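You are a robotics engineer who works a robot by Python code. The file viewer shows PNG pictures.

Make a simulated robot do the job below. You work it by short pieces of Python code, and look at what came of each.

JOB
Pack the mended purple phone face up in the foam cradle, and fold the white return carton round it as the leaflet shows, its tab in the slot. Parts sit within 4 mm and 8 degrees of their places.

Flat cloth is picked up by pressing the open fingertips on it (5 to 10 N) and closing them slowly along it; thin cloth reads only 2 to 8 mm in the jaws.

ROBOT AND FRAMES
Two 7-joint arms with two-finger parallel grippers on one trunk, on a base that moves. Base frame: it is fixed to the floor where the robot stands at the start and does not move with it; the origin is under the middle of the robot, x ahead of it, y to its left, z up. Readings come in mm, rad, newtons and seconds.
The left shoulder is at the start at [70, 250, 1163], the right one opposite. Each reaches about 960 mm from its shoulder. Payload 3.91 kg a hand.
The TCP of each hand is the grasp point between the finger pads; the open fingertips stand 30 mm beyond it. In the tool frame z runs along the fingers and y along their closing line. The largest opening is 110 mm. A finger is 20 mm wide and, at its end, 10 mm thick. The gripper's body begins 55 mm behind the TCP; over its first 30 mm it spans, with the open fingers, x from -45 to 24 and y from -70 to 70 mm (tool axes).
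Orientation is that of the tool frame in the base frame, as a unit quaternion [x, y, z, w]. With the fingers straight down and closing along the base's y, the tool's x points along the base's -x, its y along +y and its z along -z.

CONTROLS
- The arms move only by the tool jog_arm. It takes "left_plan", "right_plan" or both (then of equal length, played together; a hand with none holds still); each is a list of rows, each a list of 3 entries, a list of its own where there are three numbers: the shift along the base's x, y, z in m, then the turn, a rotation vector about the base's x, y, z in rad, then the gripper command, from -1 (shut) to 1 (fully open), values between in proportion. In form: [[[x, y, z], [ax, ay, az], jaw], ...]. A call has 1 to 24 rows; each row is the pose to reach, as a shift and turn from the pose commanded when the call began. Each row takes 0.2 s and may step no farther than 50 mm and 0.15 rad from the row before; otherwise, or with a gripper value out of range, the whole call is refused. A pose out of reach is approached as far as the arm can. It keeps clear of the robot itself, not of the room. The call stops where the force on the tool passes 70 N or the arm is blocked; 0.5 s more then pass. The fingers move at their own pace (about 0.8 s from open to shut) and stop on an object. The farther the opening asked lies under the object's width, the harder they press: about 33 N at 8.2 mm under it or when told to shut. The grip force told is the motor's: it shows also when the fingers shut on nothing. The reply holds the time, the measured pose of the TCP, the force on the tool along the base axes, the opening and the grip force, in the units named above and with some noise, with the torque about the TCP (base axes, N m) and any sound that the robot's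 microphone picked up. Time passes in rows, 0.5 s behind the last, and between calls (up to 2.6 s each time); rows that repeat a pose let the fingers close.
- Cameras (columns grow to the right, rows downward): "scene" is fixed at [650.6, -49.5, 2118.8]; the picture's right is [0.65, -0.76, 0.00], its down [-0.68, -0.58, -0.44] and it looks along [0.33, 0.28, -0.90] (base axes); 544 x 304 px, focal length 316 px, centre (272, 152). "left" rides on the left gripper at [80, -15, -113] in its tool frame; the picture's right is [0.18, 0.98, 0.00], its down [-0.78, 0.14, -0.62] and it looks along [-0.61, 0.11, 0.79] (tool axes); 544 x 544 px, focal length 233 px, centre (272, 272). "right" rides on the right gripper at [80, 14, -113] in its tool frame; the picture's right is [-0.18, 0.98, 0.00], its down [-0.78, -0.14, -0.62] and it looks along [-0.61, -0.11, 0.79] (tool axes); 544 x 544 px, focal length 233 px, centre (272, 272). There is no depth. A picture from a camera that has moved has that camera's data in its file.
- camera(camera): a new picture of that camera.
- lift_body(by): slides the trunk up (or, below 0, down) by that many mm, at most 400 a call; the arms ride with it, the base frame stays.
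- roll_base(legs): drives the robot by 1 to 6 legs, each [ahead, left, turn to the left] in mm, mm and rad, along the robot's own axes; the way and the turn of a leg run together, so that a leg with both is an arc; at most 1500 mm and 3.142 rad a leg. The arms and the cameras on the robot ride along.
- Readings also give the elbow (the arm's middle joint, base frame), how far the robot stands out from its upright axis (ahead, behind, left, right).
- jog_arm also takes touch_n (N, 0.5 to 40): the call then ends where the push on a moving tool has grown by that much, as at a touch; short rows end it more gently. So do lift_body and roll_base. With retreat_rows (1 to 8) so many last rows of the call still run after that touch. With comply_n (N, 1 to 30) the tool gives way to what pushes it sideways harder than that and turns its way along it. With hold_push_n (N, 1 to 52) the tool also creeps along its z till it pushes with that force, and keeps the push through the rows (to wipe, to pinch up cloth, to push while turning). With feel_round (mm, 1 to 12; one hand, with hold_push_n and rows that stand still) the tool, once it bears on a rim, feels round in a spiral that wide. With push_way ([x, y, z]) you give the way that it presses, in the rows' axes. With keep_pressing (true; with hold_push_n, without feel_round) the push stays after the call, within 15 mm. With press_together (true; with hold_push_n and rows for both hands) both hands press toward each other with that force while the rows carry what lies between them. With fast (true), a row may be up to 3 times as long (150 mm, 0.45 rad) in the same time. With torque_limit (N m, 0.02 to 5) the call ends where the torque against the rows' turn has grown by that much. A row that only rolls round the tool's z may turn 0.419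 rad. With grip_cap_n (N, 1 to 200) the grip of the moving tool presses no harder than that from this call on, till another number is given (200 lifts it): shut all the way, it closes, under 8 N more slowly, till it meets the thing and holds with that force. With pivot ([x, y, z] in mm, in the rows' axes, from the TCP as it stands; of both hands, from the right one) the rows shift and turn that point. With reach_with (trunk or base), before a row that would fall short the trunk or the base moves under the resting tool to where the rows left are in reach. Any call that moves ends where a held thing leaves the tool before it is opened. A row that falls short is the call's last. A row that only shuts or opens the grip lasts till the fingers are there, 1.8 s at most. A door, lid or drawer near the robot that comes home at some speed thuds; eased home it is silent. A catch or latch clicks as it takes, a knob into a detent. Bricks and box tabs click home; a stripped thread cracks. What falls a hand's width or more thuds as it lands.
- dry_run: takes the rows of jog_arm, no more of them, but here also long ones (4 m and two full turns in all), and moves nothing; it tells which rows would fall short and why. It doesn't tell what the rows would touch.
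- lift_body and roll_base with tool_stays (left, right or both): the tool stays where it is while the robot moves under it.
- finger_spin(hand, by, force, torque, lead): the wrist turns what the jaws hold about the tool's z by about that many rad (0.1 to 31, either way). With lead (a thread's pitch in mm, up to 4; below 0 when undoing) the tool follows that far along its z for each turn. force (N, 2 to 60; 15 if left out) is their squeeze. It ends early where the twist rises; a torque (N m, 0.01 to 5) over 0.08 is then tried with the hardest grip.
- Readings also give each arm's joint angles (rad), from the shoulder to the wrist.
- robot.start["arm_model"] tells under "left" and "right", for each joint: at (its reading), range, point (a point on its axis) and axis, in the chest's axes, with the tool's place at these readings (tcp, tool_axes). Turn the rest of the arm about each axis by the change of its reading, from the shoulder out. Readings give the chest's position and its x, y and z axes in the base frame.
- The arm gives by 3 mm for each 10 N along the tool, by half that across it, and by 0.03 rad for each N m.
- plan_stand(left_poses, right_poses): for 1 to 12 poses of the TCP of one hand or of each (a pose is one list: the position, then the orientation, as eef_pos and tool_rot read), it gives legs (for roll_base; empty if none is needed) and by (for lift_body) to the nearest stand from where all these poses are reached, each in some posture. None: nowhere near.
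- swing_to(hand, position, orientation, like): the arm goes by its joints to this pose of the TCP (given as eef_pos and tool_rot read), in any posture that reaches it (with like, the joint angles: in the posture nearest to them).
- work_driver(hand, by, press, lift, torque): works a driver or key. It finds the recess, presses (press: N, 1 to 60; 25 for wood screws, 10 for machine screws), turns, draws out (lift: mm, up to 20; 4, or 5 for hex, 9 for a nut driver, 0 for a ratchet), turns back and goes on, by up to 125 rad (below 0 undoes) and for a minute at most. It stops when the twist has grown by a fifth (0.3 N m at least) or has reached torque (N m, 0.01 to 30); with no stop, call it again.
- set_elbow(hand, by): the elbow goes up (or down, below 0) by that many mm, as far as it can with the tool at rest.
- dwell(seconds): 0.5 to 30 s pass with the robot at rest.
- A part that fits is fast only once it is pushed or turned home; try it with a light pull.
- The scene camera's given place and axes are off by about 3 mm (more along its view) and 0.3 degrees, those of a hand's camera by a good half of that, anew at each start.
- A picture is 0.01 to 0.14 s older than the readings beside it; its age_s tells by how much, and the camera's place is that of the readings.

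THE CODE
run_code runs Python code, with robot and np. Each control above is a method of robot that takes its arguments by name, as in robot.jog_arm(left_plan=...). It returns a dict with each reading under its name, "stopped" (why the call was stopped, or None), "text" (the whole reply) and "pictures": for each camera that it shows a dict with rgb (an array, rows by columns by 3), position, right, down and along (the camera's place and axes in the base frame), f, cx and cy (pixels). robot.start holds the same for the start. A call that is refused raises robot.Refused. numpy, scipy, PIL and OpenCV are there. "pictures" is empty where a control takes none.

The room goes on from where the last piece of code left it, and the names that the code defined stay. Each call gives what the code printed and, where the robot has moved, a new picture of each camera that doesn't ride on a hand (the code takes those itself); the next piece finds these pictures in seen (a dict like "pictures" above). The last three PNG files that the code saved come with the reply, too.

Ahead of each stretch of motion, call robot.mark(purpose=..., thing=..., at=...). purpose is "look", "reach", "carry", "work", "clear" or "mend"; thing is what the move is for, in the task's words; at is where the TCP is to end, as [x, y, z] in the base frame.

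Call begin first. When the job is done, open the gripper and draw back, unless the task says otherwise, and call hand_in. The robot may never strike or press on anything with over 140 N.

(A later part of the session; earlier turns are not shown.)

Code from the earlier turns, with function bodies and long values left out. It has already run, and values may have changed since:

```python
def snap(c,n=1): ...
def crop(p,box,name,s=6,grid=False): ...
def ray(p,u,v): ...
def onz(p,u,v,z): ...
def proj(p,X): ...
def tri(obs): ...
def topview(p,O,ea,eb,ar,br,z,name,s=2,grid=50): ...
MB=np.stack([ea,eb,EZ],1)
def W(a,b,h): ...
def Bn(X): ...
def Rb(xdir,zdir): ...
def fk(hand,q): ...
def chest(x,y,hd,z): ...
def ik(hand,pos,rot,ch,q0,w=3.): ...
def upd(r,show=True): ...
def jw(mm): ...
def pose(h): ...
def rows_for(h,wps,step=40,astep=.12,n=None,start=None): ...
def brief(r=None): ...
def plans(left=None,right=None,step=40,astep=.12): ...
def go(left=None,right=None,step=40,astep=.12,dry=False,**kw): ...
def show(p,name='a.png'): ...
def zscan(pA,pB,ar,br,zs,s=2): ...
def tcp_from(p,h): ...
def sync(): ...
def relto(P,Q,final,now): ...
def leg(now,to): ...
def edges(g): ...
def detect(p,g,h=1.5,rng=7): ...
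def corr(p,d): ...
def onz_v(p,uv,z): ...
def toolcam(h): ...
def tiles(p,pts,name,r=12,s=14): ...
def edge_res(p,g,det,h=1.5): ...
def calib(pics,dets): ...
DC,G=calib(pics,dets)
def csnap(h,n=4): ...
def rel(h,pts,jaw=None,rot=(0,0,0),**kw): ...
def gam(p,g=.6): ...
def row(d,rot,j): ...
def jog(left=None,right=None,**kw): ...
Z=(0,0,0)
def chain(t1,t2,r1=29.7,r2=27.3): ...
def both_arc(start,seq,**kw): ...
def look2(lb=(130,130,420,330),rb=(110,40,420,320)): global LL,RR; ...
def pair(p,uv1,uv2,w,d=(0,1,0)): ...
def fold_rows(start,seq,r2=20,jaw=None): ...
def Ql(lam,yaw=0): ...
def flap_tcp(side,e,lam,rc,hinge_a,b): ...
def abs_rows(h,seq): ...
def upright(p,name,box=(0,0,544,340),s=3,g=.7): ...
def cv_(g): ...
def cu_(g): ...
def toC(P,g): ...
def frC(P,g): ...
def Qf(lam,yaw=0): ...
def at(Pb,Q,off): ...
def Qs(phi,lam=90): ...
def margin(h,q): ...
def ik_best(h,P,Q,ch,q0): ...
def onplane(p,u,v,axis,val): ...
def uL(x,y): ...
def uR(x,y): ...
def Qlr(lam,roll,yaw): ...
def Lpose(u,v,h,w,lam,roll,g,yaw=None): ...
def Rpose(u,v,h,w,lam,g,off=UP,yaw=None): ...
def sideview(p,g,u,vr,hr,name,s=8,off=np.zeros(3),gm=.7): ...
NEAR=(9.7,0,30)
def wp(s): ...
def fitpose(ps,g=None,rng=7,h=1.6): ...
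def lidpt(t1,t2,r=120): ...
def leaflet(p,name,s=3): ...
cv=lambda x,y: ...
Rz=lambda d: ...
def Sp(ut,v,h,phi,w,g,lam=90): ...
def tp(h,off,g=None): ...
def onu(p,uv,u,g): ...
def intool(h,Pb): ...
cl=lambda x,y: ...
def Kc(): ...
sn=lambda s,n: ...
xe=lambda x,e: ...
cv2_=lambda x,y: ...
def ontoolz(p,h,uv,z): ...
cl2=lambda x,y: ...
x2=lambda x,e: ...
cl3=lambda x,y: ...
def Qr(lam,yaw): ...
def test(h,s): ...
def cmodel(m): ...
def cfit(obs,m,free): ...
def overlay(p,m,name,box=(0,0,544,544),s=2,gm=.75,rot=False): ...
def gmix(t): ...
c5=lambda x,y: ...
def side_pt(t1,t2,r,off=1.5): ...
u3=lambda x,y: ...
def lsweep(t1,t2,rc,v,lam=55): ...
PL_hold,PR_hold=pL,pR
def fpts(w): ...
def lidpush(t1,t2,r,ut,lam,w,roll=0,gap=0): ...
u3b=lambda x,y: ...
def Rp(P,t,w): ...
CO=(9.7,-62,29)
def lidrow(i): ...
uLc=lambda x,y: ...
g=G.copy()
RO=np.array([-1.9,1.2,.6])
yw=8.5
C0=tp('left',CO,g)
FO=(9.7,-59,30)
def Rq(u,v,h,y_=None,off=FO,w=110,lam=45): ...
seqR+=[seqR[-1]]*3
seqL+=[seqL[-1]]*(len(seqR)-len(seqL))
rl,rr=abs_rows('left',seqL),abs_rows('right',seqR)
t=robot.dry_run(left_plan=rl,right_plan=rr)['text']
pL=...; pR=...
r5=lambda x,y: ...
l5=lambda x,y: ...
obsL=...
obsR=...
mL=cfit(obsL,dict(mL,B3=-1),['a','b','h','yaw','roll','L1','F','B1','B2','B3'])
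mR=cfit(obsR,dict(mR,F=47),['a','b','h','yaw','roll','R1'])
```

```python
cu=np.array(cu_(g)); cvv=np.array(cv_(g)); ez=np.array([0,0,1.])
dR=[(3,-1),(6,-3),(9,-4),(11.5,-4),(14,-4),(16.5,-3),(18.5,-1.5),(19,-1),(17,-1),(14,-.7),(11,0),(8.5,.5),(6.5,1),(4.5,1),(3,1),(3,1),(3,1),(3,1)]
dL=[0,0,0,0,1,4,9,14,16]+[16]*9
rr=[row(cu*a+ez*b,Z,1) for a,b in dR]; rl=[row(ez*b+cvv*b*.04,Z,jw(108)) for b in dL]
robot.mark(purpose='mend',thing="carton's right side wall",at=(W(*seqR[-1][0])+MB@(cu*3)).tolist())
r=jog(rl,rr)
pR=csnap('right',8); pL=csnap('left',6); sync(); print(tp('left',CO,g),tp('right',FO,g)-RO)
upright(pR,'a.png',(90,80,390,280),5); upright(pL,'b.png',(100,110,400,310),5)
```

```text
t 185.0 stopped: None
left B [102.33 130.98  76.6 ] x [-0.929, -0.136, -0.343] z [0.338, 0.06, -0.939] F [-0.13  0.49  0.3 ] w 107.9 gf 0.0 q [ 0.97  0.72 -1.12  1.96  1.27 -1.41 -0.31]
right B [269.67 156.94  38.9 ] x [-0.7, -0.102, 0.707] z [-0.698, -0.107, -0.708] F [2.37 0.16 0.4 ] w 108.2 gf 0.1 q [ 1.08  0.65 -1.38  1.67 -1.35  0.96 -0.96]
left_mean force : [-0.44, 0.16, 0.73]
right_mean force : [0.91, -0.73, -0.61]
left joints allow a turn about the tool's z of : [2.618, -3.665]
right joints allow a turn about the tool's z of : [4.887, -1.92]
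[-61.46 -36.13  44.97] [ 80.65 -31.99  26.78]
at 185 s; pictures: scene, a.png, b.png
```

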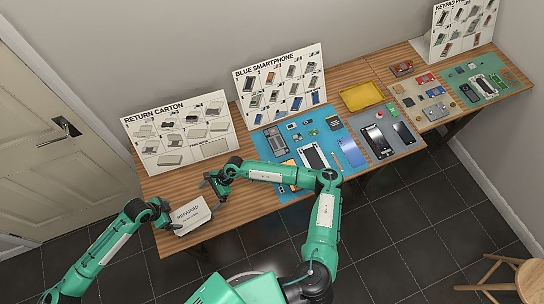

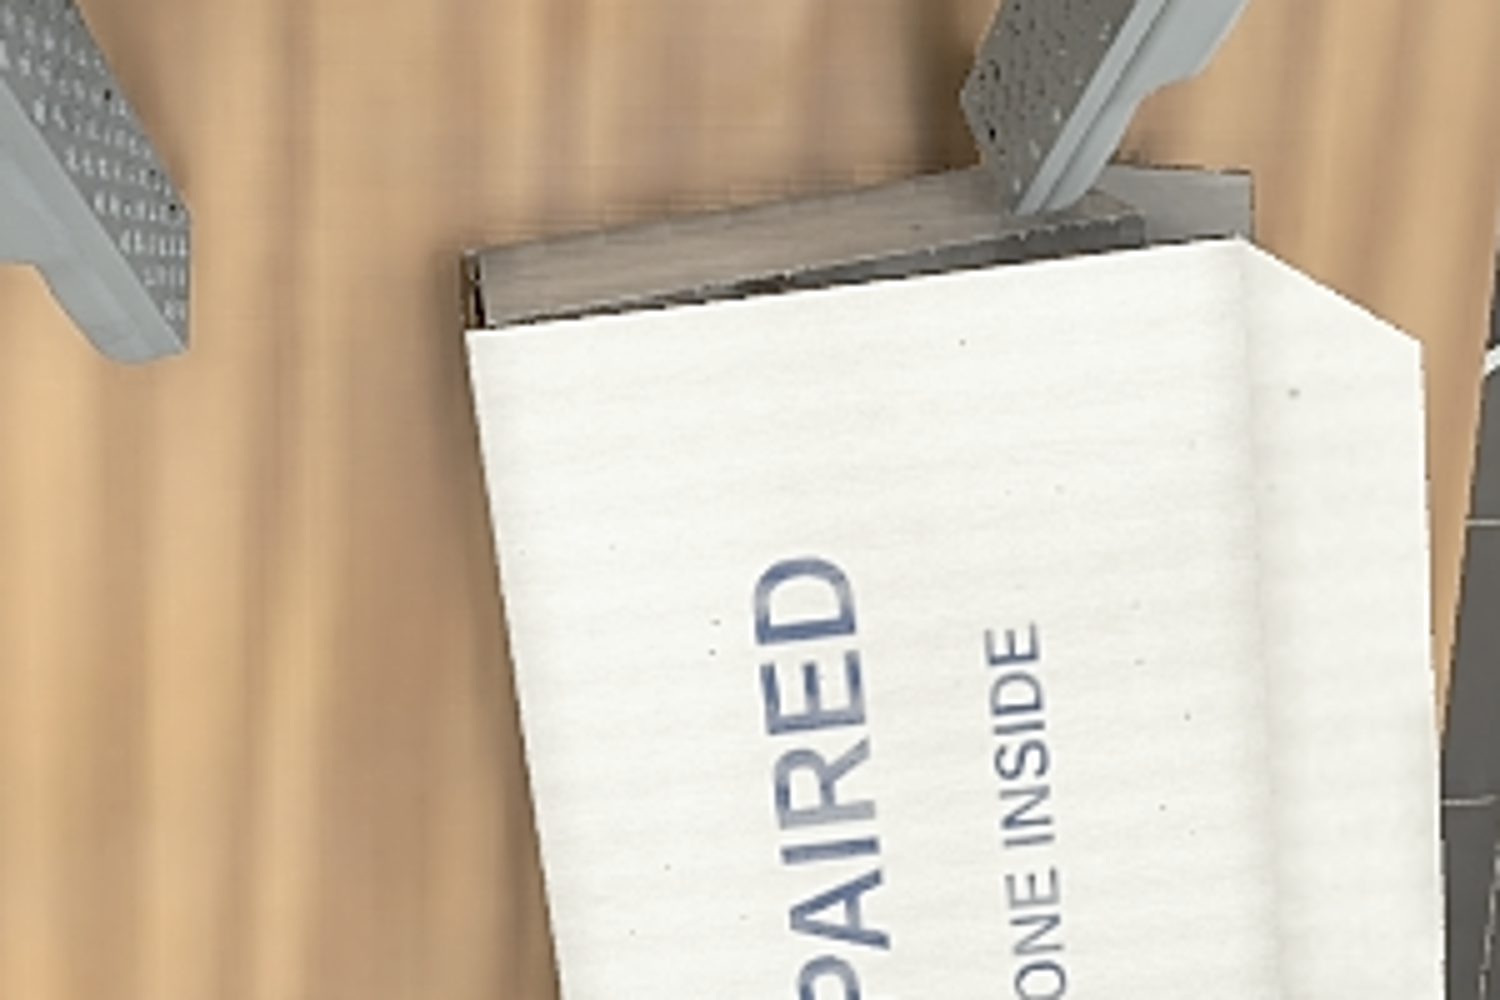

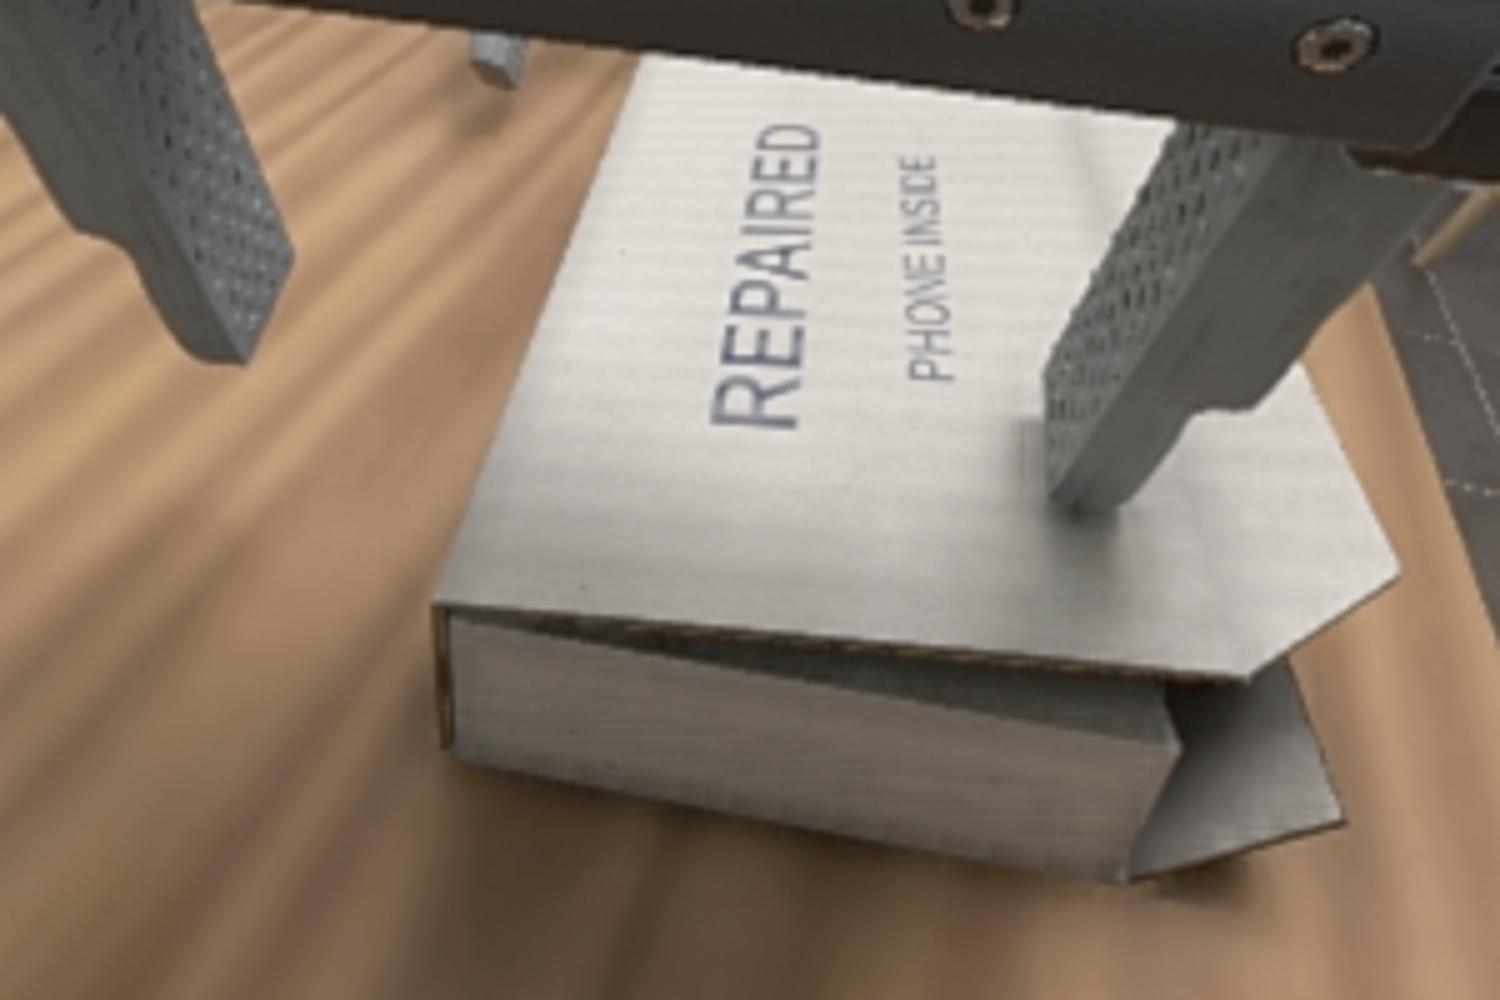

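```python
r5=lambda x,y:(390-x/5,280-y/5)
obsL=[(pL,'Lhb',l5(455,754)),(pL,'Lhf',l5(1117,882)),(pL,'Lcb',l5(452,616)),(pL,'Lcf',l5(1181,749)),(pL,'LFt',l5(1344,822)),(pL,'LFh',l5(1129,880)),(pL,'LBh',l5(444,752)),(pL,'Llid',l5(1249,679)),(pL,'Lflap',l5(1400,573)),(pL,'LBc',l5(435,605))]
mL=cfit(obsL,dict(mL,B3=-1,roll=0),['a','b','h','yaw','roll','L1','F','B1','B2','B3'])
obsR=[(pR,'Rcf',r5(1143,214)),(pR,'Rcb',r5(486,326)),(pR,'RFt',r5(1252,173)),(pR,'RBc',r5(467,331)),(pR,'Rlid',r5(1245,238)),(pR,'Rflap',r5(1421,343)),(pR,'RBh',r5(468,255)),(pR,'Rhb',r5(481,252))]
mR=cfit(obsR,dict(mR,B1=mL['B1'],B2=mL['B2'],B3=mL['B3'],roll=0,R1=90),['a','b','h','yaw','R1','F'])
gq=G.copy(); gq[:3]=[mR['a'],mR['b'],np.radians(mR['yaw'])]
print('finger on wall',onu(pR,r5(1018,214),81.65+24*np.cos(np.radians(mR['R1'])),gq)-[0,0,mR['h']],'kin',tp('right',(9.7,-54.1,30),gq)-[0,0,mR['h']])
P,Q=pose('right'); print([((np.array([390,280])-proj(pR,P+Q.apply(o)))*5).round(0) for o in [(9.7,-54.1,30),(9.7,54.1,30),(-9.7,-54.1,30),(-9.7,54.1,30)]])
```

```text
{'a': 165.0, 'b': 115.1, 'h': -0.1, 'yaw': 8.7, 'roll': 0.4, 'L1': 89.2, 'F': 47.2, 'B1': 88.3, 'B2': 84.9, 'B3': -3.0} res [-0.6, -0.4, 0.8, 0.1, 0.4, -0.3, -0.1, 0.3, -0.7, 0.7, 1.2, -0.7, -1.0, -0.4, 0.5, 0.1, -0.9, -0.3, 0.4, 0.6]
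{'a': 164.9, 'b': 116.4, 'h': 1.8, 'yaw': 8.6, 'R1': 90.5, 'F': 47.6} res [-1.0, -0.1, -0.0, 0.1, -0.4, -0.3, -0.2, -0.1, 1.5, 0.3, -0.3, 0.0, -0.2, 0.2, 0.6, -0.2]
finger on wall [ 81.45 -29.07  24.26] kin [ 81.89 -27.5   25.53]
[array([1011.,  215.]), array([190., 350.]), array([958.,  99.]), array([195., 215.])]
at 185 s; pictures: none, as the robot has not moved
```

```python
g=G.copy(); g[:3]=[165,115.1,np.radians(8.6)]; RO=np.array([-.1,1.3,2.6]); yw=8.6
FI=(9.7,-54.6,30); F0=tp('right',FI,g)-RO; print(F0)
seqR=[Rq(F0[0]-1.5,F0[1],F0[2],off=FI),Rq(F0[0]-3,F0[1],F0[2],off=FI),Rq(F0[0]-3,F0[1],F0[2],off=FI),Rq(85,F0[1],F0[2],off=FI),Rq(91,-39,23,7,off=FI),Rq(92,-53,21,4.5,off=FI),Rq(91,-65,19,2.4,off=FI),Rq(88,-70,18,1.6,off=FI)]
robot.mark(purpose='reach',thing="carton's front wall",at=W(*seqR[-1][0]).tolist())
r=jog(None,abs_rows('right',seqR))
pR=csnap('right',8); pL=csnap('left',6); sync(); print(tp('left',CO,g),tp('right',FI,g)-RO)
upright(pR,'a.png',(110,60,410,260),5); upright(pL,'b.png',(100,110,400,310),5)
```

```text
[ 82.1  -28.03  24.77]
t 187.0 stopped: None
left B [102.15 131.12  76.3 ] x [-0.929, -0.137, -0.344] z [0.339, 0.058, -0.939] F [ 0.03 -1.43  1.3 ] w 107.9 gf 0.1 q [ 0.98  0.72 -1.12  1.96  1.27 -1.42 -0.31]
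right B [287.36 115.83  30.4 ] x [-0.708, -0.019, 0.705] z [-0.705, -0.021, -0.709] F [ 0.67  0.22 -0.4 ] w 108.1 gf 0.0 q [ 1.05  0.77 -1.43  1.85 -1.48  0.82 -0.76]
right joints allow a turn about the tool's z of : [5.061, -2.094]
[-58.26 -36.04  44.69] [ 86.41 -69.22  17.33]
at 187 s; pictures: scene, a.png, b.png
```

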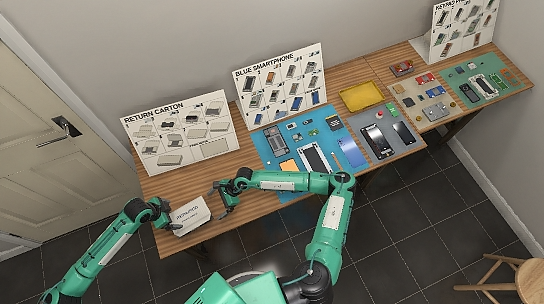

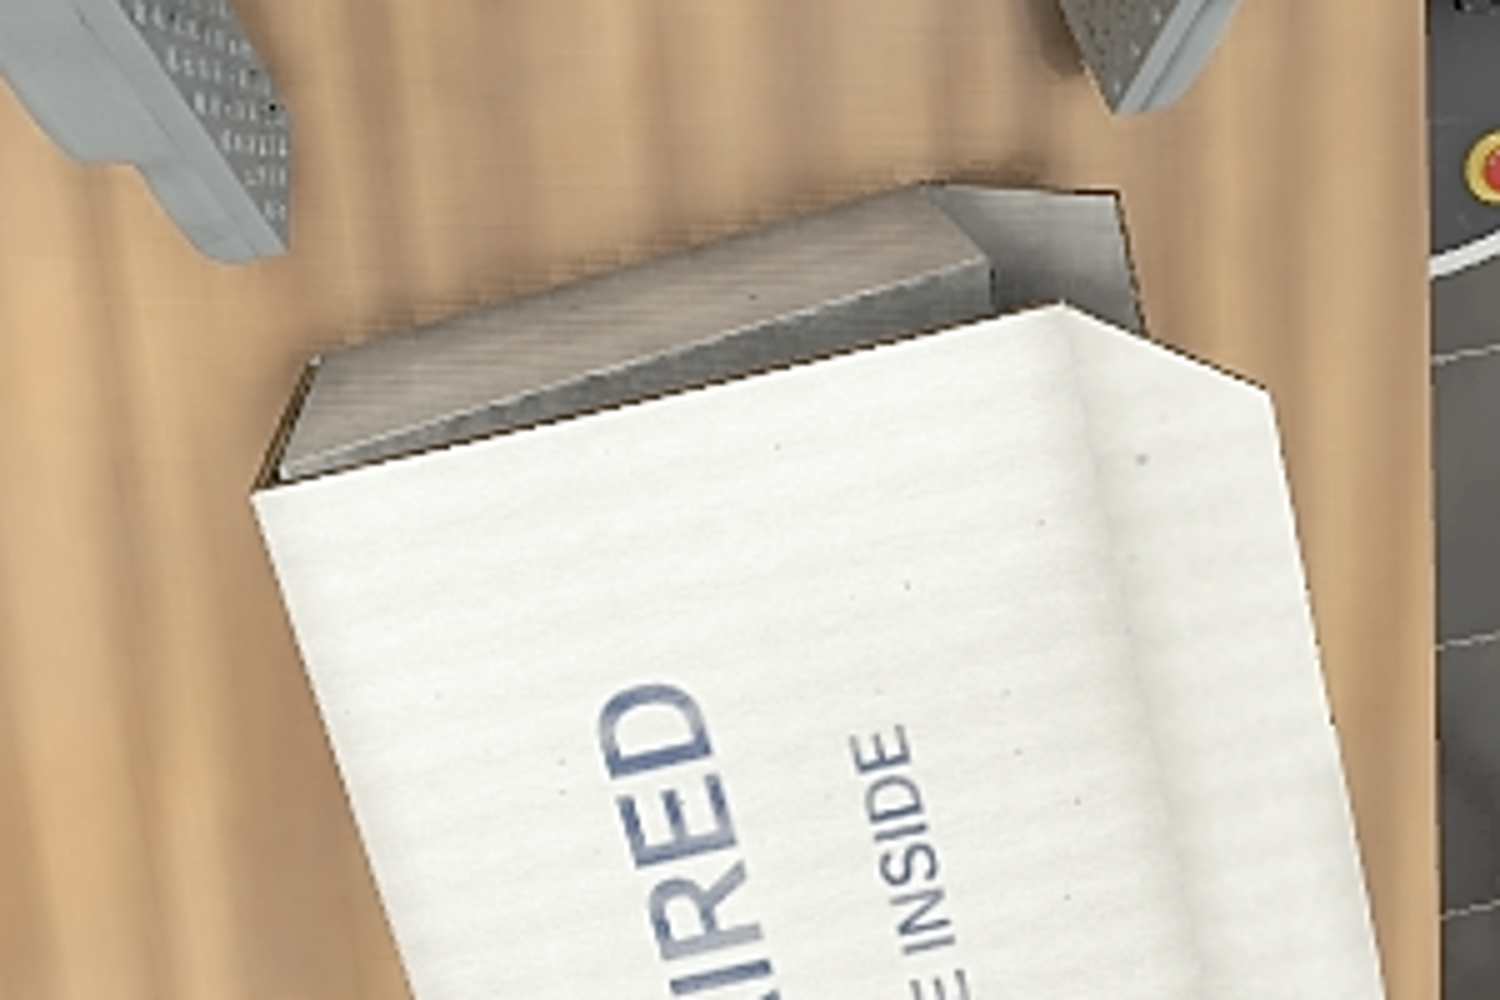

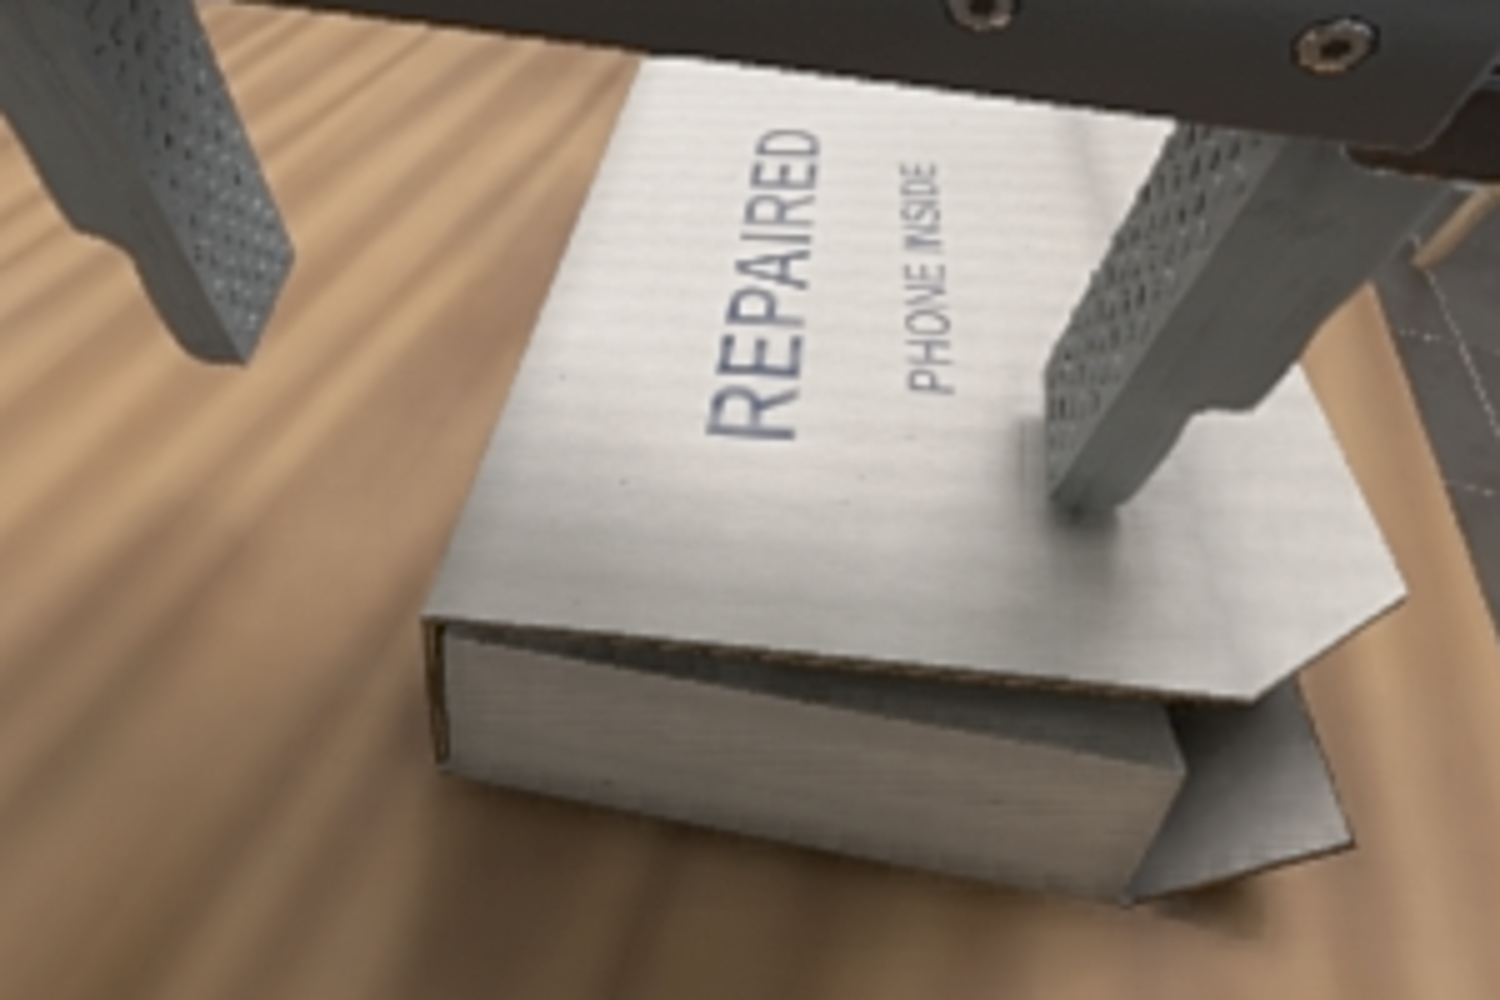

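```python
r5=lambda x,y:(410-x/5,260-y/5)
obsL=[(pL,'Lhb',l5(450,771)),(pL,'Lhf',l5(1120,902)),(pL,'Lcb',l5(444,631)),(pL,'Lcf',l5(1186,772)),(pL,'LFt',l5(1354,844)),(pL,'LFh',l5(1132,900)),(pL,'LBh',l5(439,768)),(pL,'Llid',l5(1256,700)),(pL,'Lflap',l5(1407,595)),(pL,'LBc',l5(425,618))]
mL=cfit(obsL,dict(mL,B3=-1,roll=0),['a','b','h','yaw','L1','F','B1','B2','B3'])
obsR=[(pR,'Rcf',r5(989,256)),(pR,'Rcb',r5(281,475)),(pR,'RFt',r5(1116,193)),(pR,'RBc',r5(254,491)),(pR,'Rlid',r5(1063,303)),(pR,'Rflap',r5(1270,393)),(pR,'RBh',r5(312,360)),(pR,'Rhb',r5(324,358)),(pR,'Rhf',r5(921,185))]
mR=cfit(obsR,dict(mR,B1=mL['B1'],B2=mL['B2'],B3=mL['B3'],roll=0,R1=90),['a','b','h','yaw','R1','F'])
gq=G.copy(); gq[:3]=[mR['a'],mR['b'],np.radians(mR['yaw'])]
print([ (tp('right',o,gq)-[0,0,2.6]).round(1).tolist() for o in [(9.7,-55,30),(9.7,54.1,30),(-9.7,-55,30)]]); Pm=cmodel(mR); print(toC(Pm['RFt'],gq),toC(Pm['RBc'],gq))
```

```text
{'a': 162.3, 'b': 114.8, 'h': 0.5, 'yaw': 8.6, 'L1': 89.2, 'F': 47.1, 'B1': 87.8, 'B2': 85.2, 'B3': -0.1} res [-0.4, 0.0, 0.7, 0.2, 0.2, -0.5, -0.3, 0.5, -0.6, 0.6, 1.0, -0.7, -0.7, -0.2, 0.7, 0.2, -1.0, -0.4, 0.3, 0.1]
{'a': 161.5, 'b': 115.9, 'h': 1.9, 'yaw': 8.4, 'R1': 88.8, 'F': 47.6} res [-0.2, -0.7, 0.7, 0.5, -0.6, -0.5, 0.1, -0.3, 0.3, 0.0, -0.5, 1.0, -0.8, -0.0, -0.2, 0.1, 1.3, -0.3]
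[[89.9, -69.2, 17.3], [102.7, 39.1, 16.8], [103.6, -70.9, 3.6]]
[ 80.9  -65.21  24.45] [80.9  46.53 34.16]
at 187 s; pictures: none, as the robot has not moved
```

```python
g=G.copy(); g[:3]=[162.3,114.8,np.radians(8.5)]; RO=np.array([-.8,1.0,2.6]); yw=8.5
FI=(9.7,-55,30)
seqR=[Rq(u,v,17.6,yw+y_,off=FI) for u,v,y_ in [(87,-69,-6.8),(82,-69,-6.8),(77,-68.5,-6.8),(75,-66,-6.8),(75,-63,-6.8),(75,-60.3,-6),(75,-59.4,-4),(74.8,-59.4,-1.8),(74.5,-59.6,0)]]
rr=abs_rows('right',seqR); rl=[row(-ez*a-cvv*b,Z,jw(108)) for a,b in [(5,.7),(10,1.4),(13,1.6)]+[(14.5,1.6)]*6]
robot.mark(purpose='reach',thing="carton's front wall",at=W(*seqR[-1][0]).tolist())
r=jog(rl,rr)
pR=csnap('right',8); pL=csnap('left',6); sync(); print(tp('left',CO,g),tp('right',FI,g)-RO)
upright(pR,'a.png',(110,80,410,280),5); upright(pL,'b.png',(100,110,400,310),5)
```

```text
t 189.2 stopped: None
left B [103.08 129.9   64.3 ] x [-0.928, -0.14, -0.346] z [0.342, 0.053, -0.938] F [-1.46  2.52  7.7 ] w 107.1 gf 0.1 q [ 0.96  0.72 -1.13  1.95  1.26 -1.4  -0.32]
right B [267.13 125.3   32.2 ] x [-0.699, -0.106, 0.707] z [-0.7, -0.102, -0.707] F [ 0.4   0.09 -0.4 ] w 108.2 gf 0.4 q [ 1.06  0.69 -1.41  1.77 -1.4   0.9  -0.9 ]
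left joints allow a turn about the tool's z of : [2.618, -3.665]
right joints allow a turn about the tool's z of : [5.061, -2.094]
[-55.19 -38.14  33.67] [ 76.28 -60.9   16.4 ]
at 189 s; pictures: scene, a.png, b.png
```

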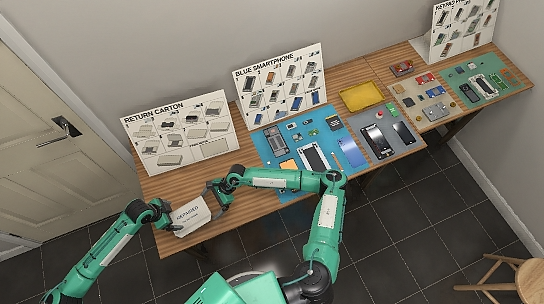

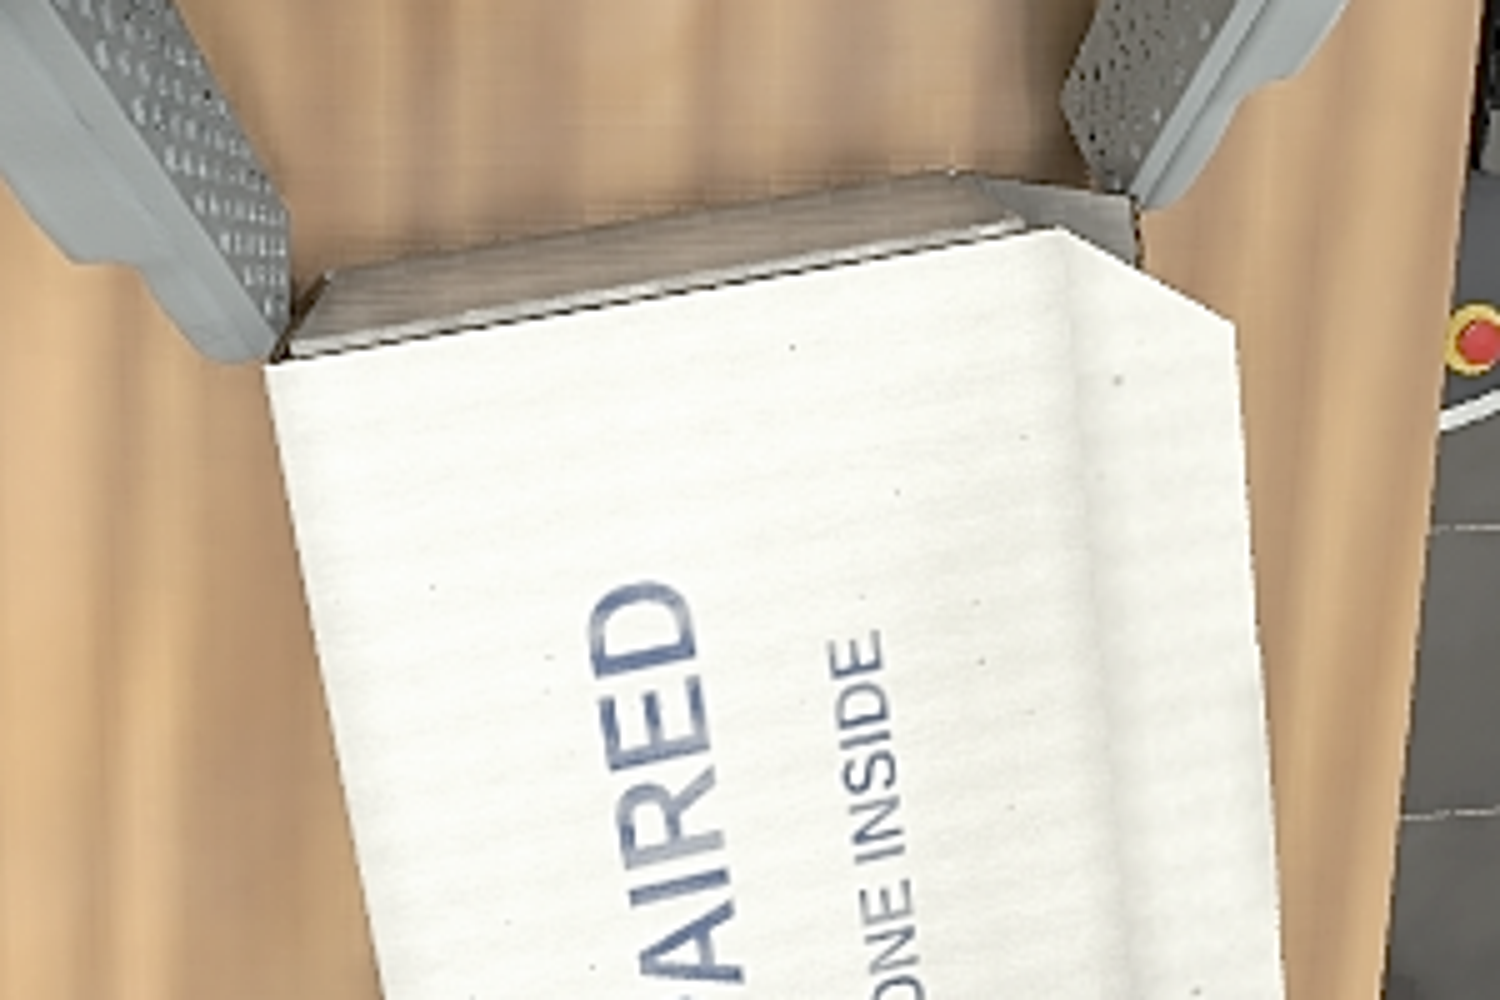

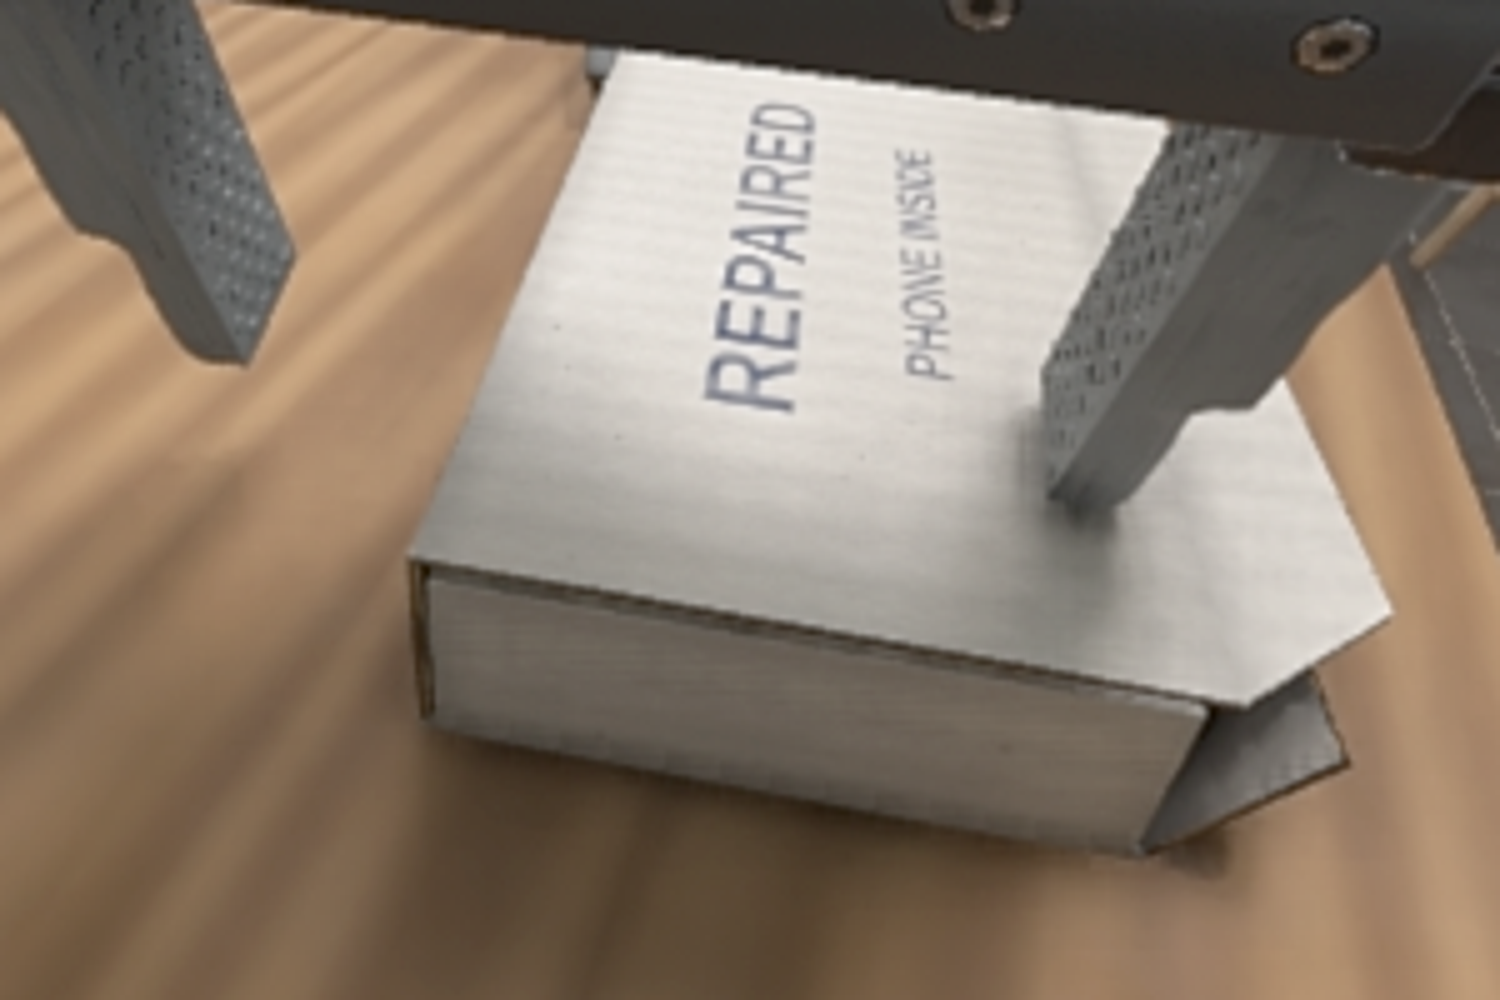

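```python
r5=lambda x,y:(410-x/5,280-y/5)
obsL=[(pL,'Lhb',l5(437,722)),(pL,'Lhf',l5(1130,854)),(pL,'Lcb',l5(431,577)),(pL,'Lcf',l5(1208,714)),(pL,'LFt',l5(1350,764)),(pL,'LFh',l5(1143,852)),(pL,'LBh',l5(426,720)),(pL,'Llid',l5(1246,709)),(pL,'Lflap',l5(1392,614)),(pL,'LBc',l5(412,560))]
mL=cfit(obsL,dict(mL,B3=-1,roll=0),['a','b','h','yaw','L1','F','B1','B2','B3'])
obsR=[(pR,'Rcf',r5(1022,215)),(pR,'Rcb',r5(291,343)),(pR,'RFt',r5(1134,198)),(pR,'RBc',r5(266,366)),(pR,'Rlid',r5(1060,226)),(pR,'Rflap',r5(1234,324)),(pR,'RBh',r5(323,275)),(pR,'Rhb',r5(334,273)),(pR,'Rhf',r5(950,173))]
mR=cfit(obsR,dict(mR,B1=mL['B1'],B2=mL['B2'],B3=mL['B3'],roll=0,R1=90),['a','b','h','yaw','R1','F'])
gq=G.copy(); gq[:3]=[mR['a'],mR['b'],np.radians(mR['yaw'])]
print([ (tp('right',o,gq)-[0,0,2.6]).round(1).tolist() for o in [(9.7,-55,30),(9.7,54.1,30),(-9.7,-55,30)]]); Pm=cmodel(mR); print(toC(Pm['RFt'],gq),toC(Pm['RBc'],gq))
upright(pR,'a.png',(160,220,230,265),18)
```

```text
{'a': 162.6, 'b': 114.7, 'h': -0.0, 'yaw': 9.1, 'L1': 88.3, 'F': 57.3, 'B1': 88.1, 'B2': 92.5, 'B3': -3.1} res [-0.5, -0.3, 0.2, 0.2, 0.5, -0.1, 0.3, 0.2, -0.5, 0.7, 0.6, -0.6, -0.7, -0.4, 0.5, 0.2, -0.8, -0.4, 0.2, 0.4]
{'a': 160.8, 'b': 116.0, 'h': 1.2, 'yaw': 9.0, 'R1': 86.8, 'F': 59.6} res [-0.5, -0.3, 0.7, 0.2, -0.1, -0.2, 0.1, 0.1, 0.2, 0.0, -0.4, 0.3, -0.8, -0.0, -0.4, -0.1, 1.2, -0.0]
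[[76.3, -61.9, 16.4], [77.3, 47.2, 16.8], [90.0, -61.9, 2.7]]
[ 80.9  -60.24  27.41] [80.9  46.33 33.46]
at 189 s; pictures: a.png
```

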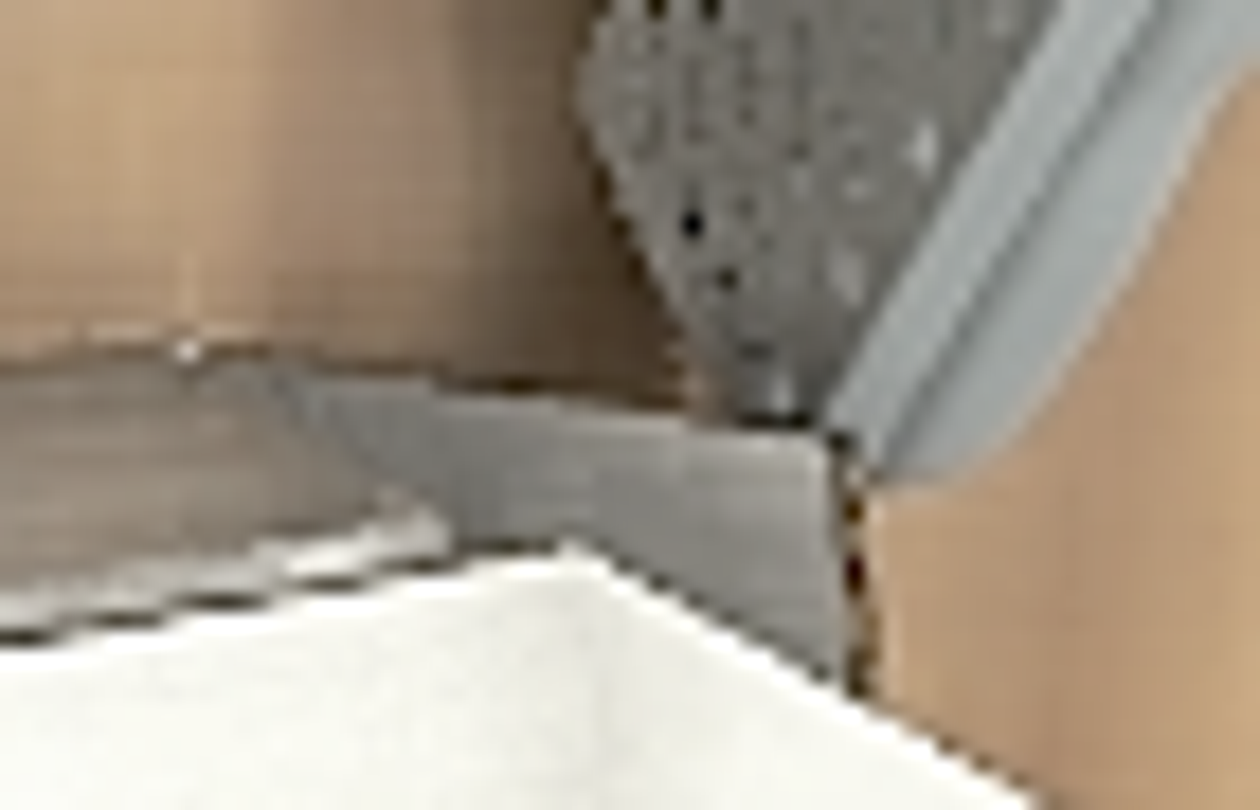

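```python
cu=np.array(cu_(gq)); cvv=np.array(cv_(gq))
rr=[row(-cu*a+cvv*b,(0,0,np.radians(.5)),jw(w)) for a,b,w in [(1,.3,108),(1.6,1.6,104),(1.8,3.3,100),(1.8,5,96),(1.8,6.6,92),(1.8,6.8,86),(1.8,6.8,86),(1.8,6.8,86),(1.8,6.8,86)]]
robot.mark(purpose='work',thing="carton's front wall",at=(pose('right')[0]+MB@(cvv*6.8-cu*1.8)).tolist())
r=jog(None,rr)
pR=csnap('right',8); pL=csnap('left',6); sync(); print(tp('left',CO,g),tp('right',NEAR,g)-RO)
upright(pR,'a.png',(110,80,410,280),5); upright(pL,'b.png',(100,110,400,310),5)
```

```text
t 191.7 stopped: None
left B [102.45 129.15  63.8 ] x [-0.928, -0.14, -0.347] z [0.343, 0.051, -0.938] F [-0.8   0.27  7.1 ] w 107.4 gf 0.0 q [ 0.96  0.73 -1.13  1.95  1.26 -1.4  -0.32]
right B [262.48 130.26  32.4 ] x [-0.698, -0.114, 0.707] z [-0.698, -0.109, -0.708] F [-1.17 -0.35 -0.6 ] w 92.3 gf 19.5 q [ 1.07  0.67 -1.41  1.74 -1.38  0.92 -0.92]
left_mean force : [-0.09, 0.09, 6.91]
right_mean force : [-0.89, -0.36, 0.04]
right joints allow a turn about the tool's z of : [5.061, -2.094]
[-55.33 -40.23  33.6 ] [74.75  0.66 16.93]
at 192 s; pictures: scene, a.png, b.png
```

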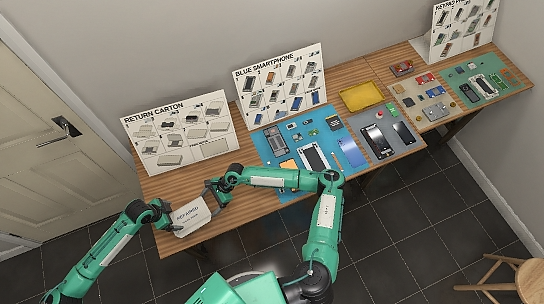

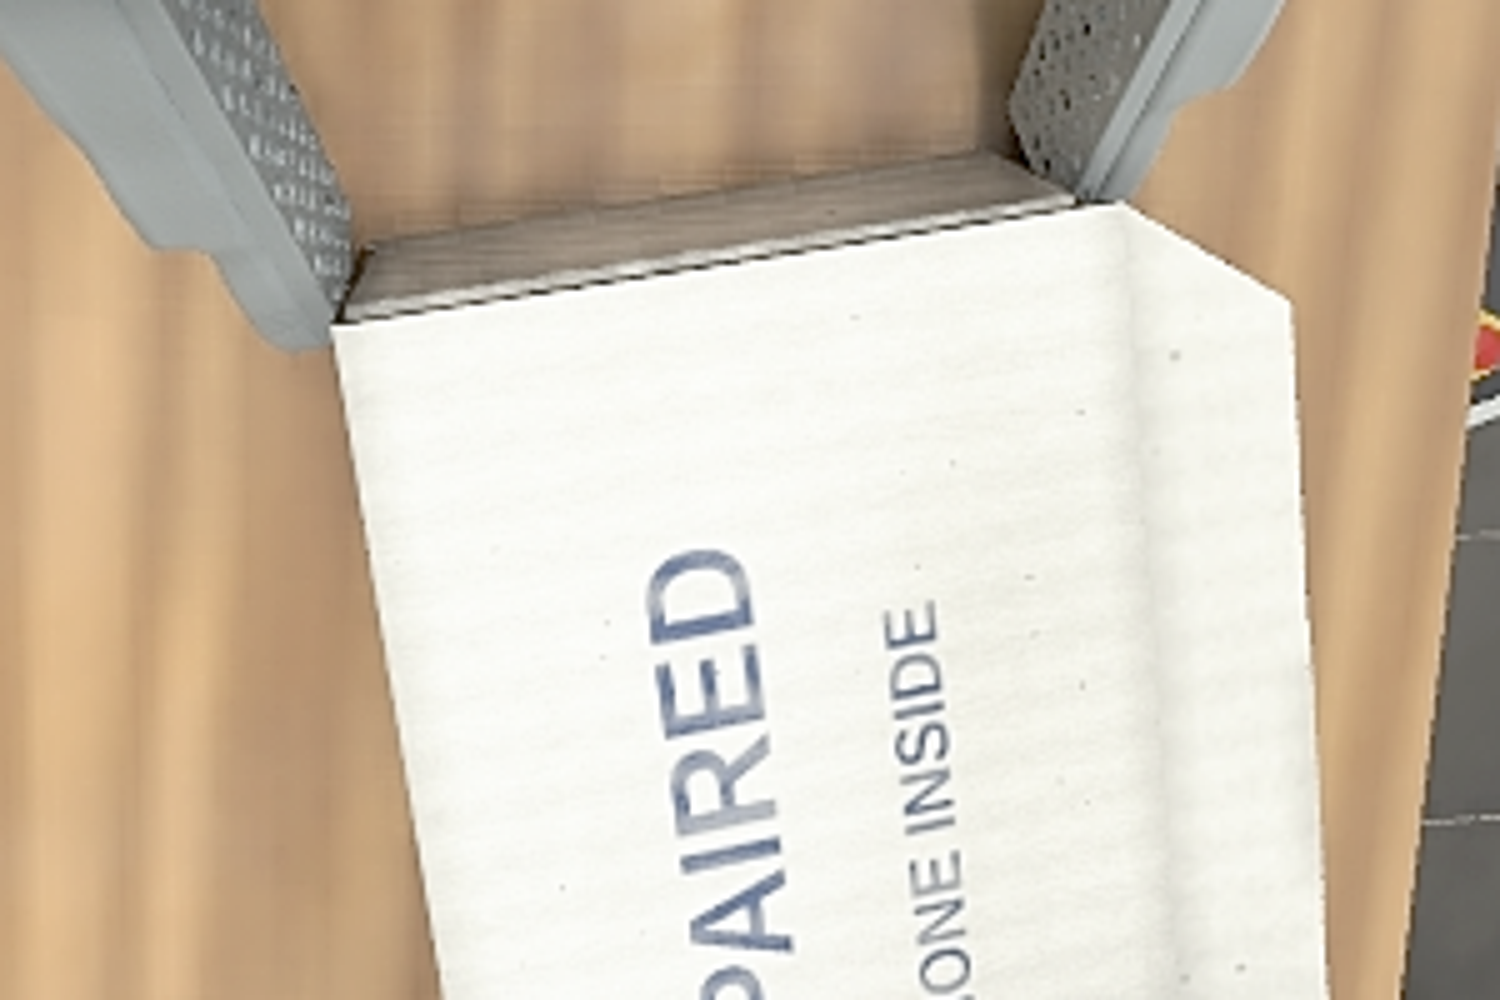

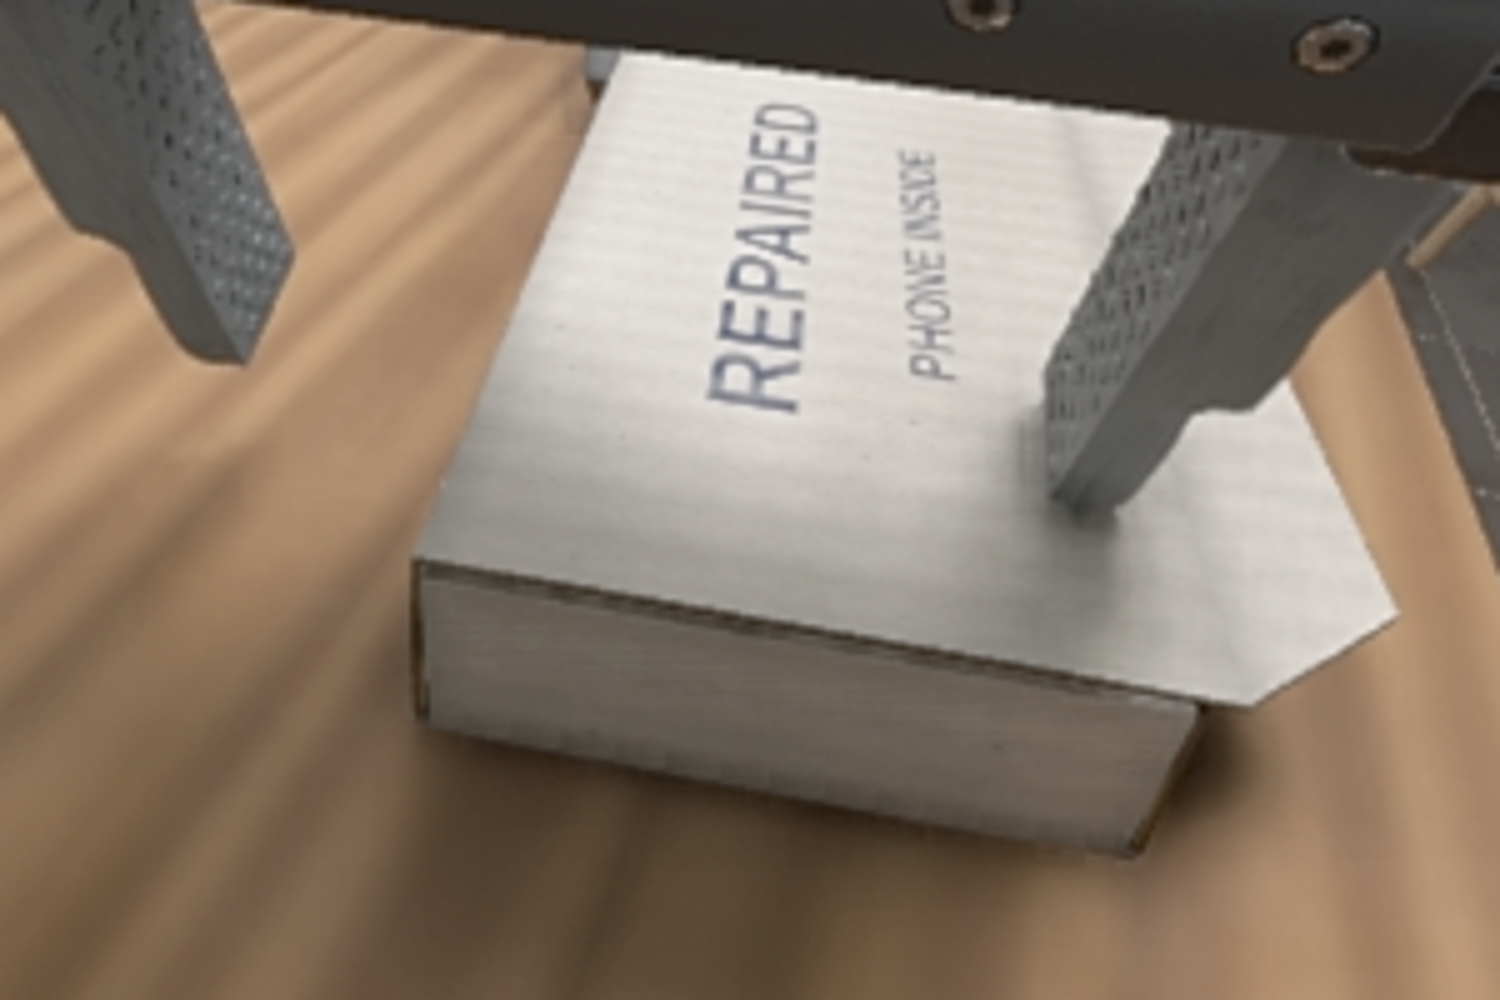

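```python
obsL=[(pL,'Lhb',l5(431,722)),(pL,'Lhf',l5(1121,853)),(pL,'Lcb',l5(424,577)),(pL,'Lcf',l5(1196,714)),(pL,'LFh',l5(1134,853)),(pL,'LBh',l5(420,720)),(pL,'Llid',l5(1252,707)),(pL,'Lflap',l5(1398,616)),(pL,'LBc',l5(416,559))]
mL=cfit(obsL,dict(mL,F=90),['a','b','h','yaw','L1','B1','B2','B3'])
mL=cfit(obsL,dict(mL,yaw=9.1,h=0),['a','b','L1','B1','B2','B3'])
g=G.copy(); g[:3]=[mL['a'],mL['b'],np.radians(mL['yaw'])]
print([tp('left',o,g).round(1).tolist() for o in [(9.7,-53.7,30),(9.7,53.7,30),(-9.7,53.7,30)]]); Pm=cmodel(mL); print(toC(Pm['Llid'],g),toC(Pm['LBc'],g))
print('front pad corner',ontoolz(pL,'left',l5(1052,498),30),'rear',ontoolz(pL,'left',l5(248,366),30))
print('rear edge',toC(onplane(pL,*l5(416,559),2,33),g),toC(onplane(pL,*l5(622,52),2,33),g))
```

```text
{'a': 162.6, 'b': 113.6, 'h': -0.4, 'yaw': 9.2, 'L1': 88.2, 'B1': 90.7, 'B2': 89.5, 'B3': -1.5} res [-0.2, -0.1, 0.1, 0.2, 0.5, 0.0, -0.5, 0.2, 0.5, -0.2, -0.5, -0.2, 0.3, 0.2, -0.4, -0.2, -0.0, 0.1]
{'a': 162.4, 'b': 113.4, 'L1': 88.1, 'B1': 90.6, 'B2': 89.7, 'B3': -1.3} res [-0.0, 0.1, -0.0, 0.1, 0.7, 0.3, -0.7, 0.1, 0.4, -0.3, -0.3, 0.1, 0.3, 0.1, -0.6, -0.4, 0.3, 0.4]
[[-55.2, -30.0, 32.6], [-54.4, 77.4, 32.3], [-36.2, 77.3, 39.1]]
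[-80.9  -49.21  31.79] [-80.9   44.99  32.25]
front pad corner [  9.48 -55.06  30.  ] rear [ 9.48 54.1  30.  ]
rear edge [-81.76  44.49  33.  ] [59.42 44.91 33.  ]
at 192 s; pictures: none, as the robot has not moved
```

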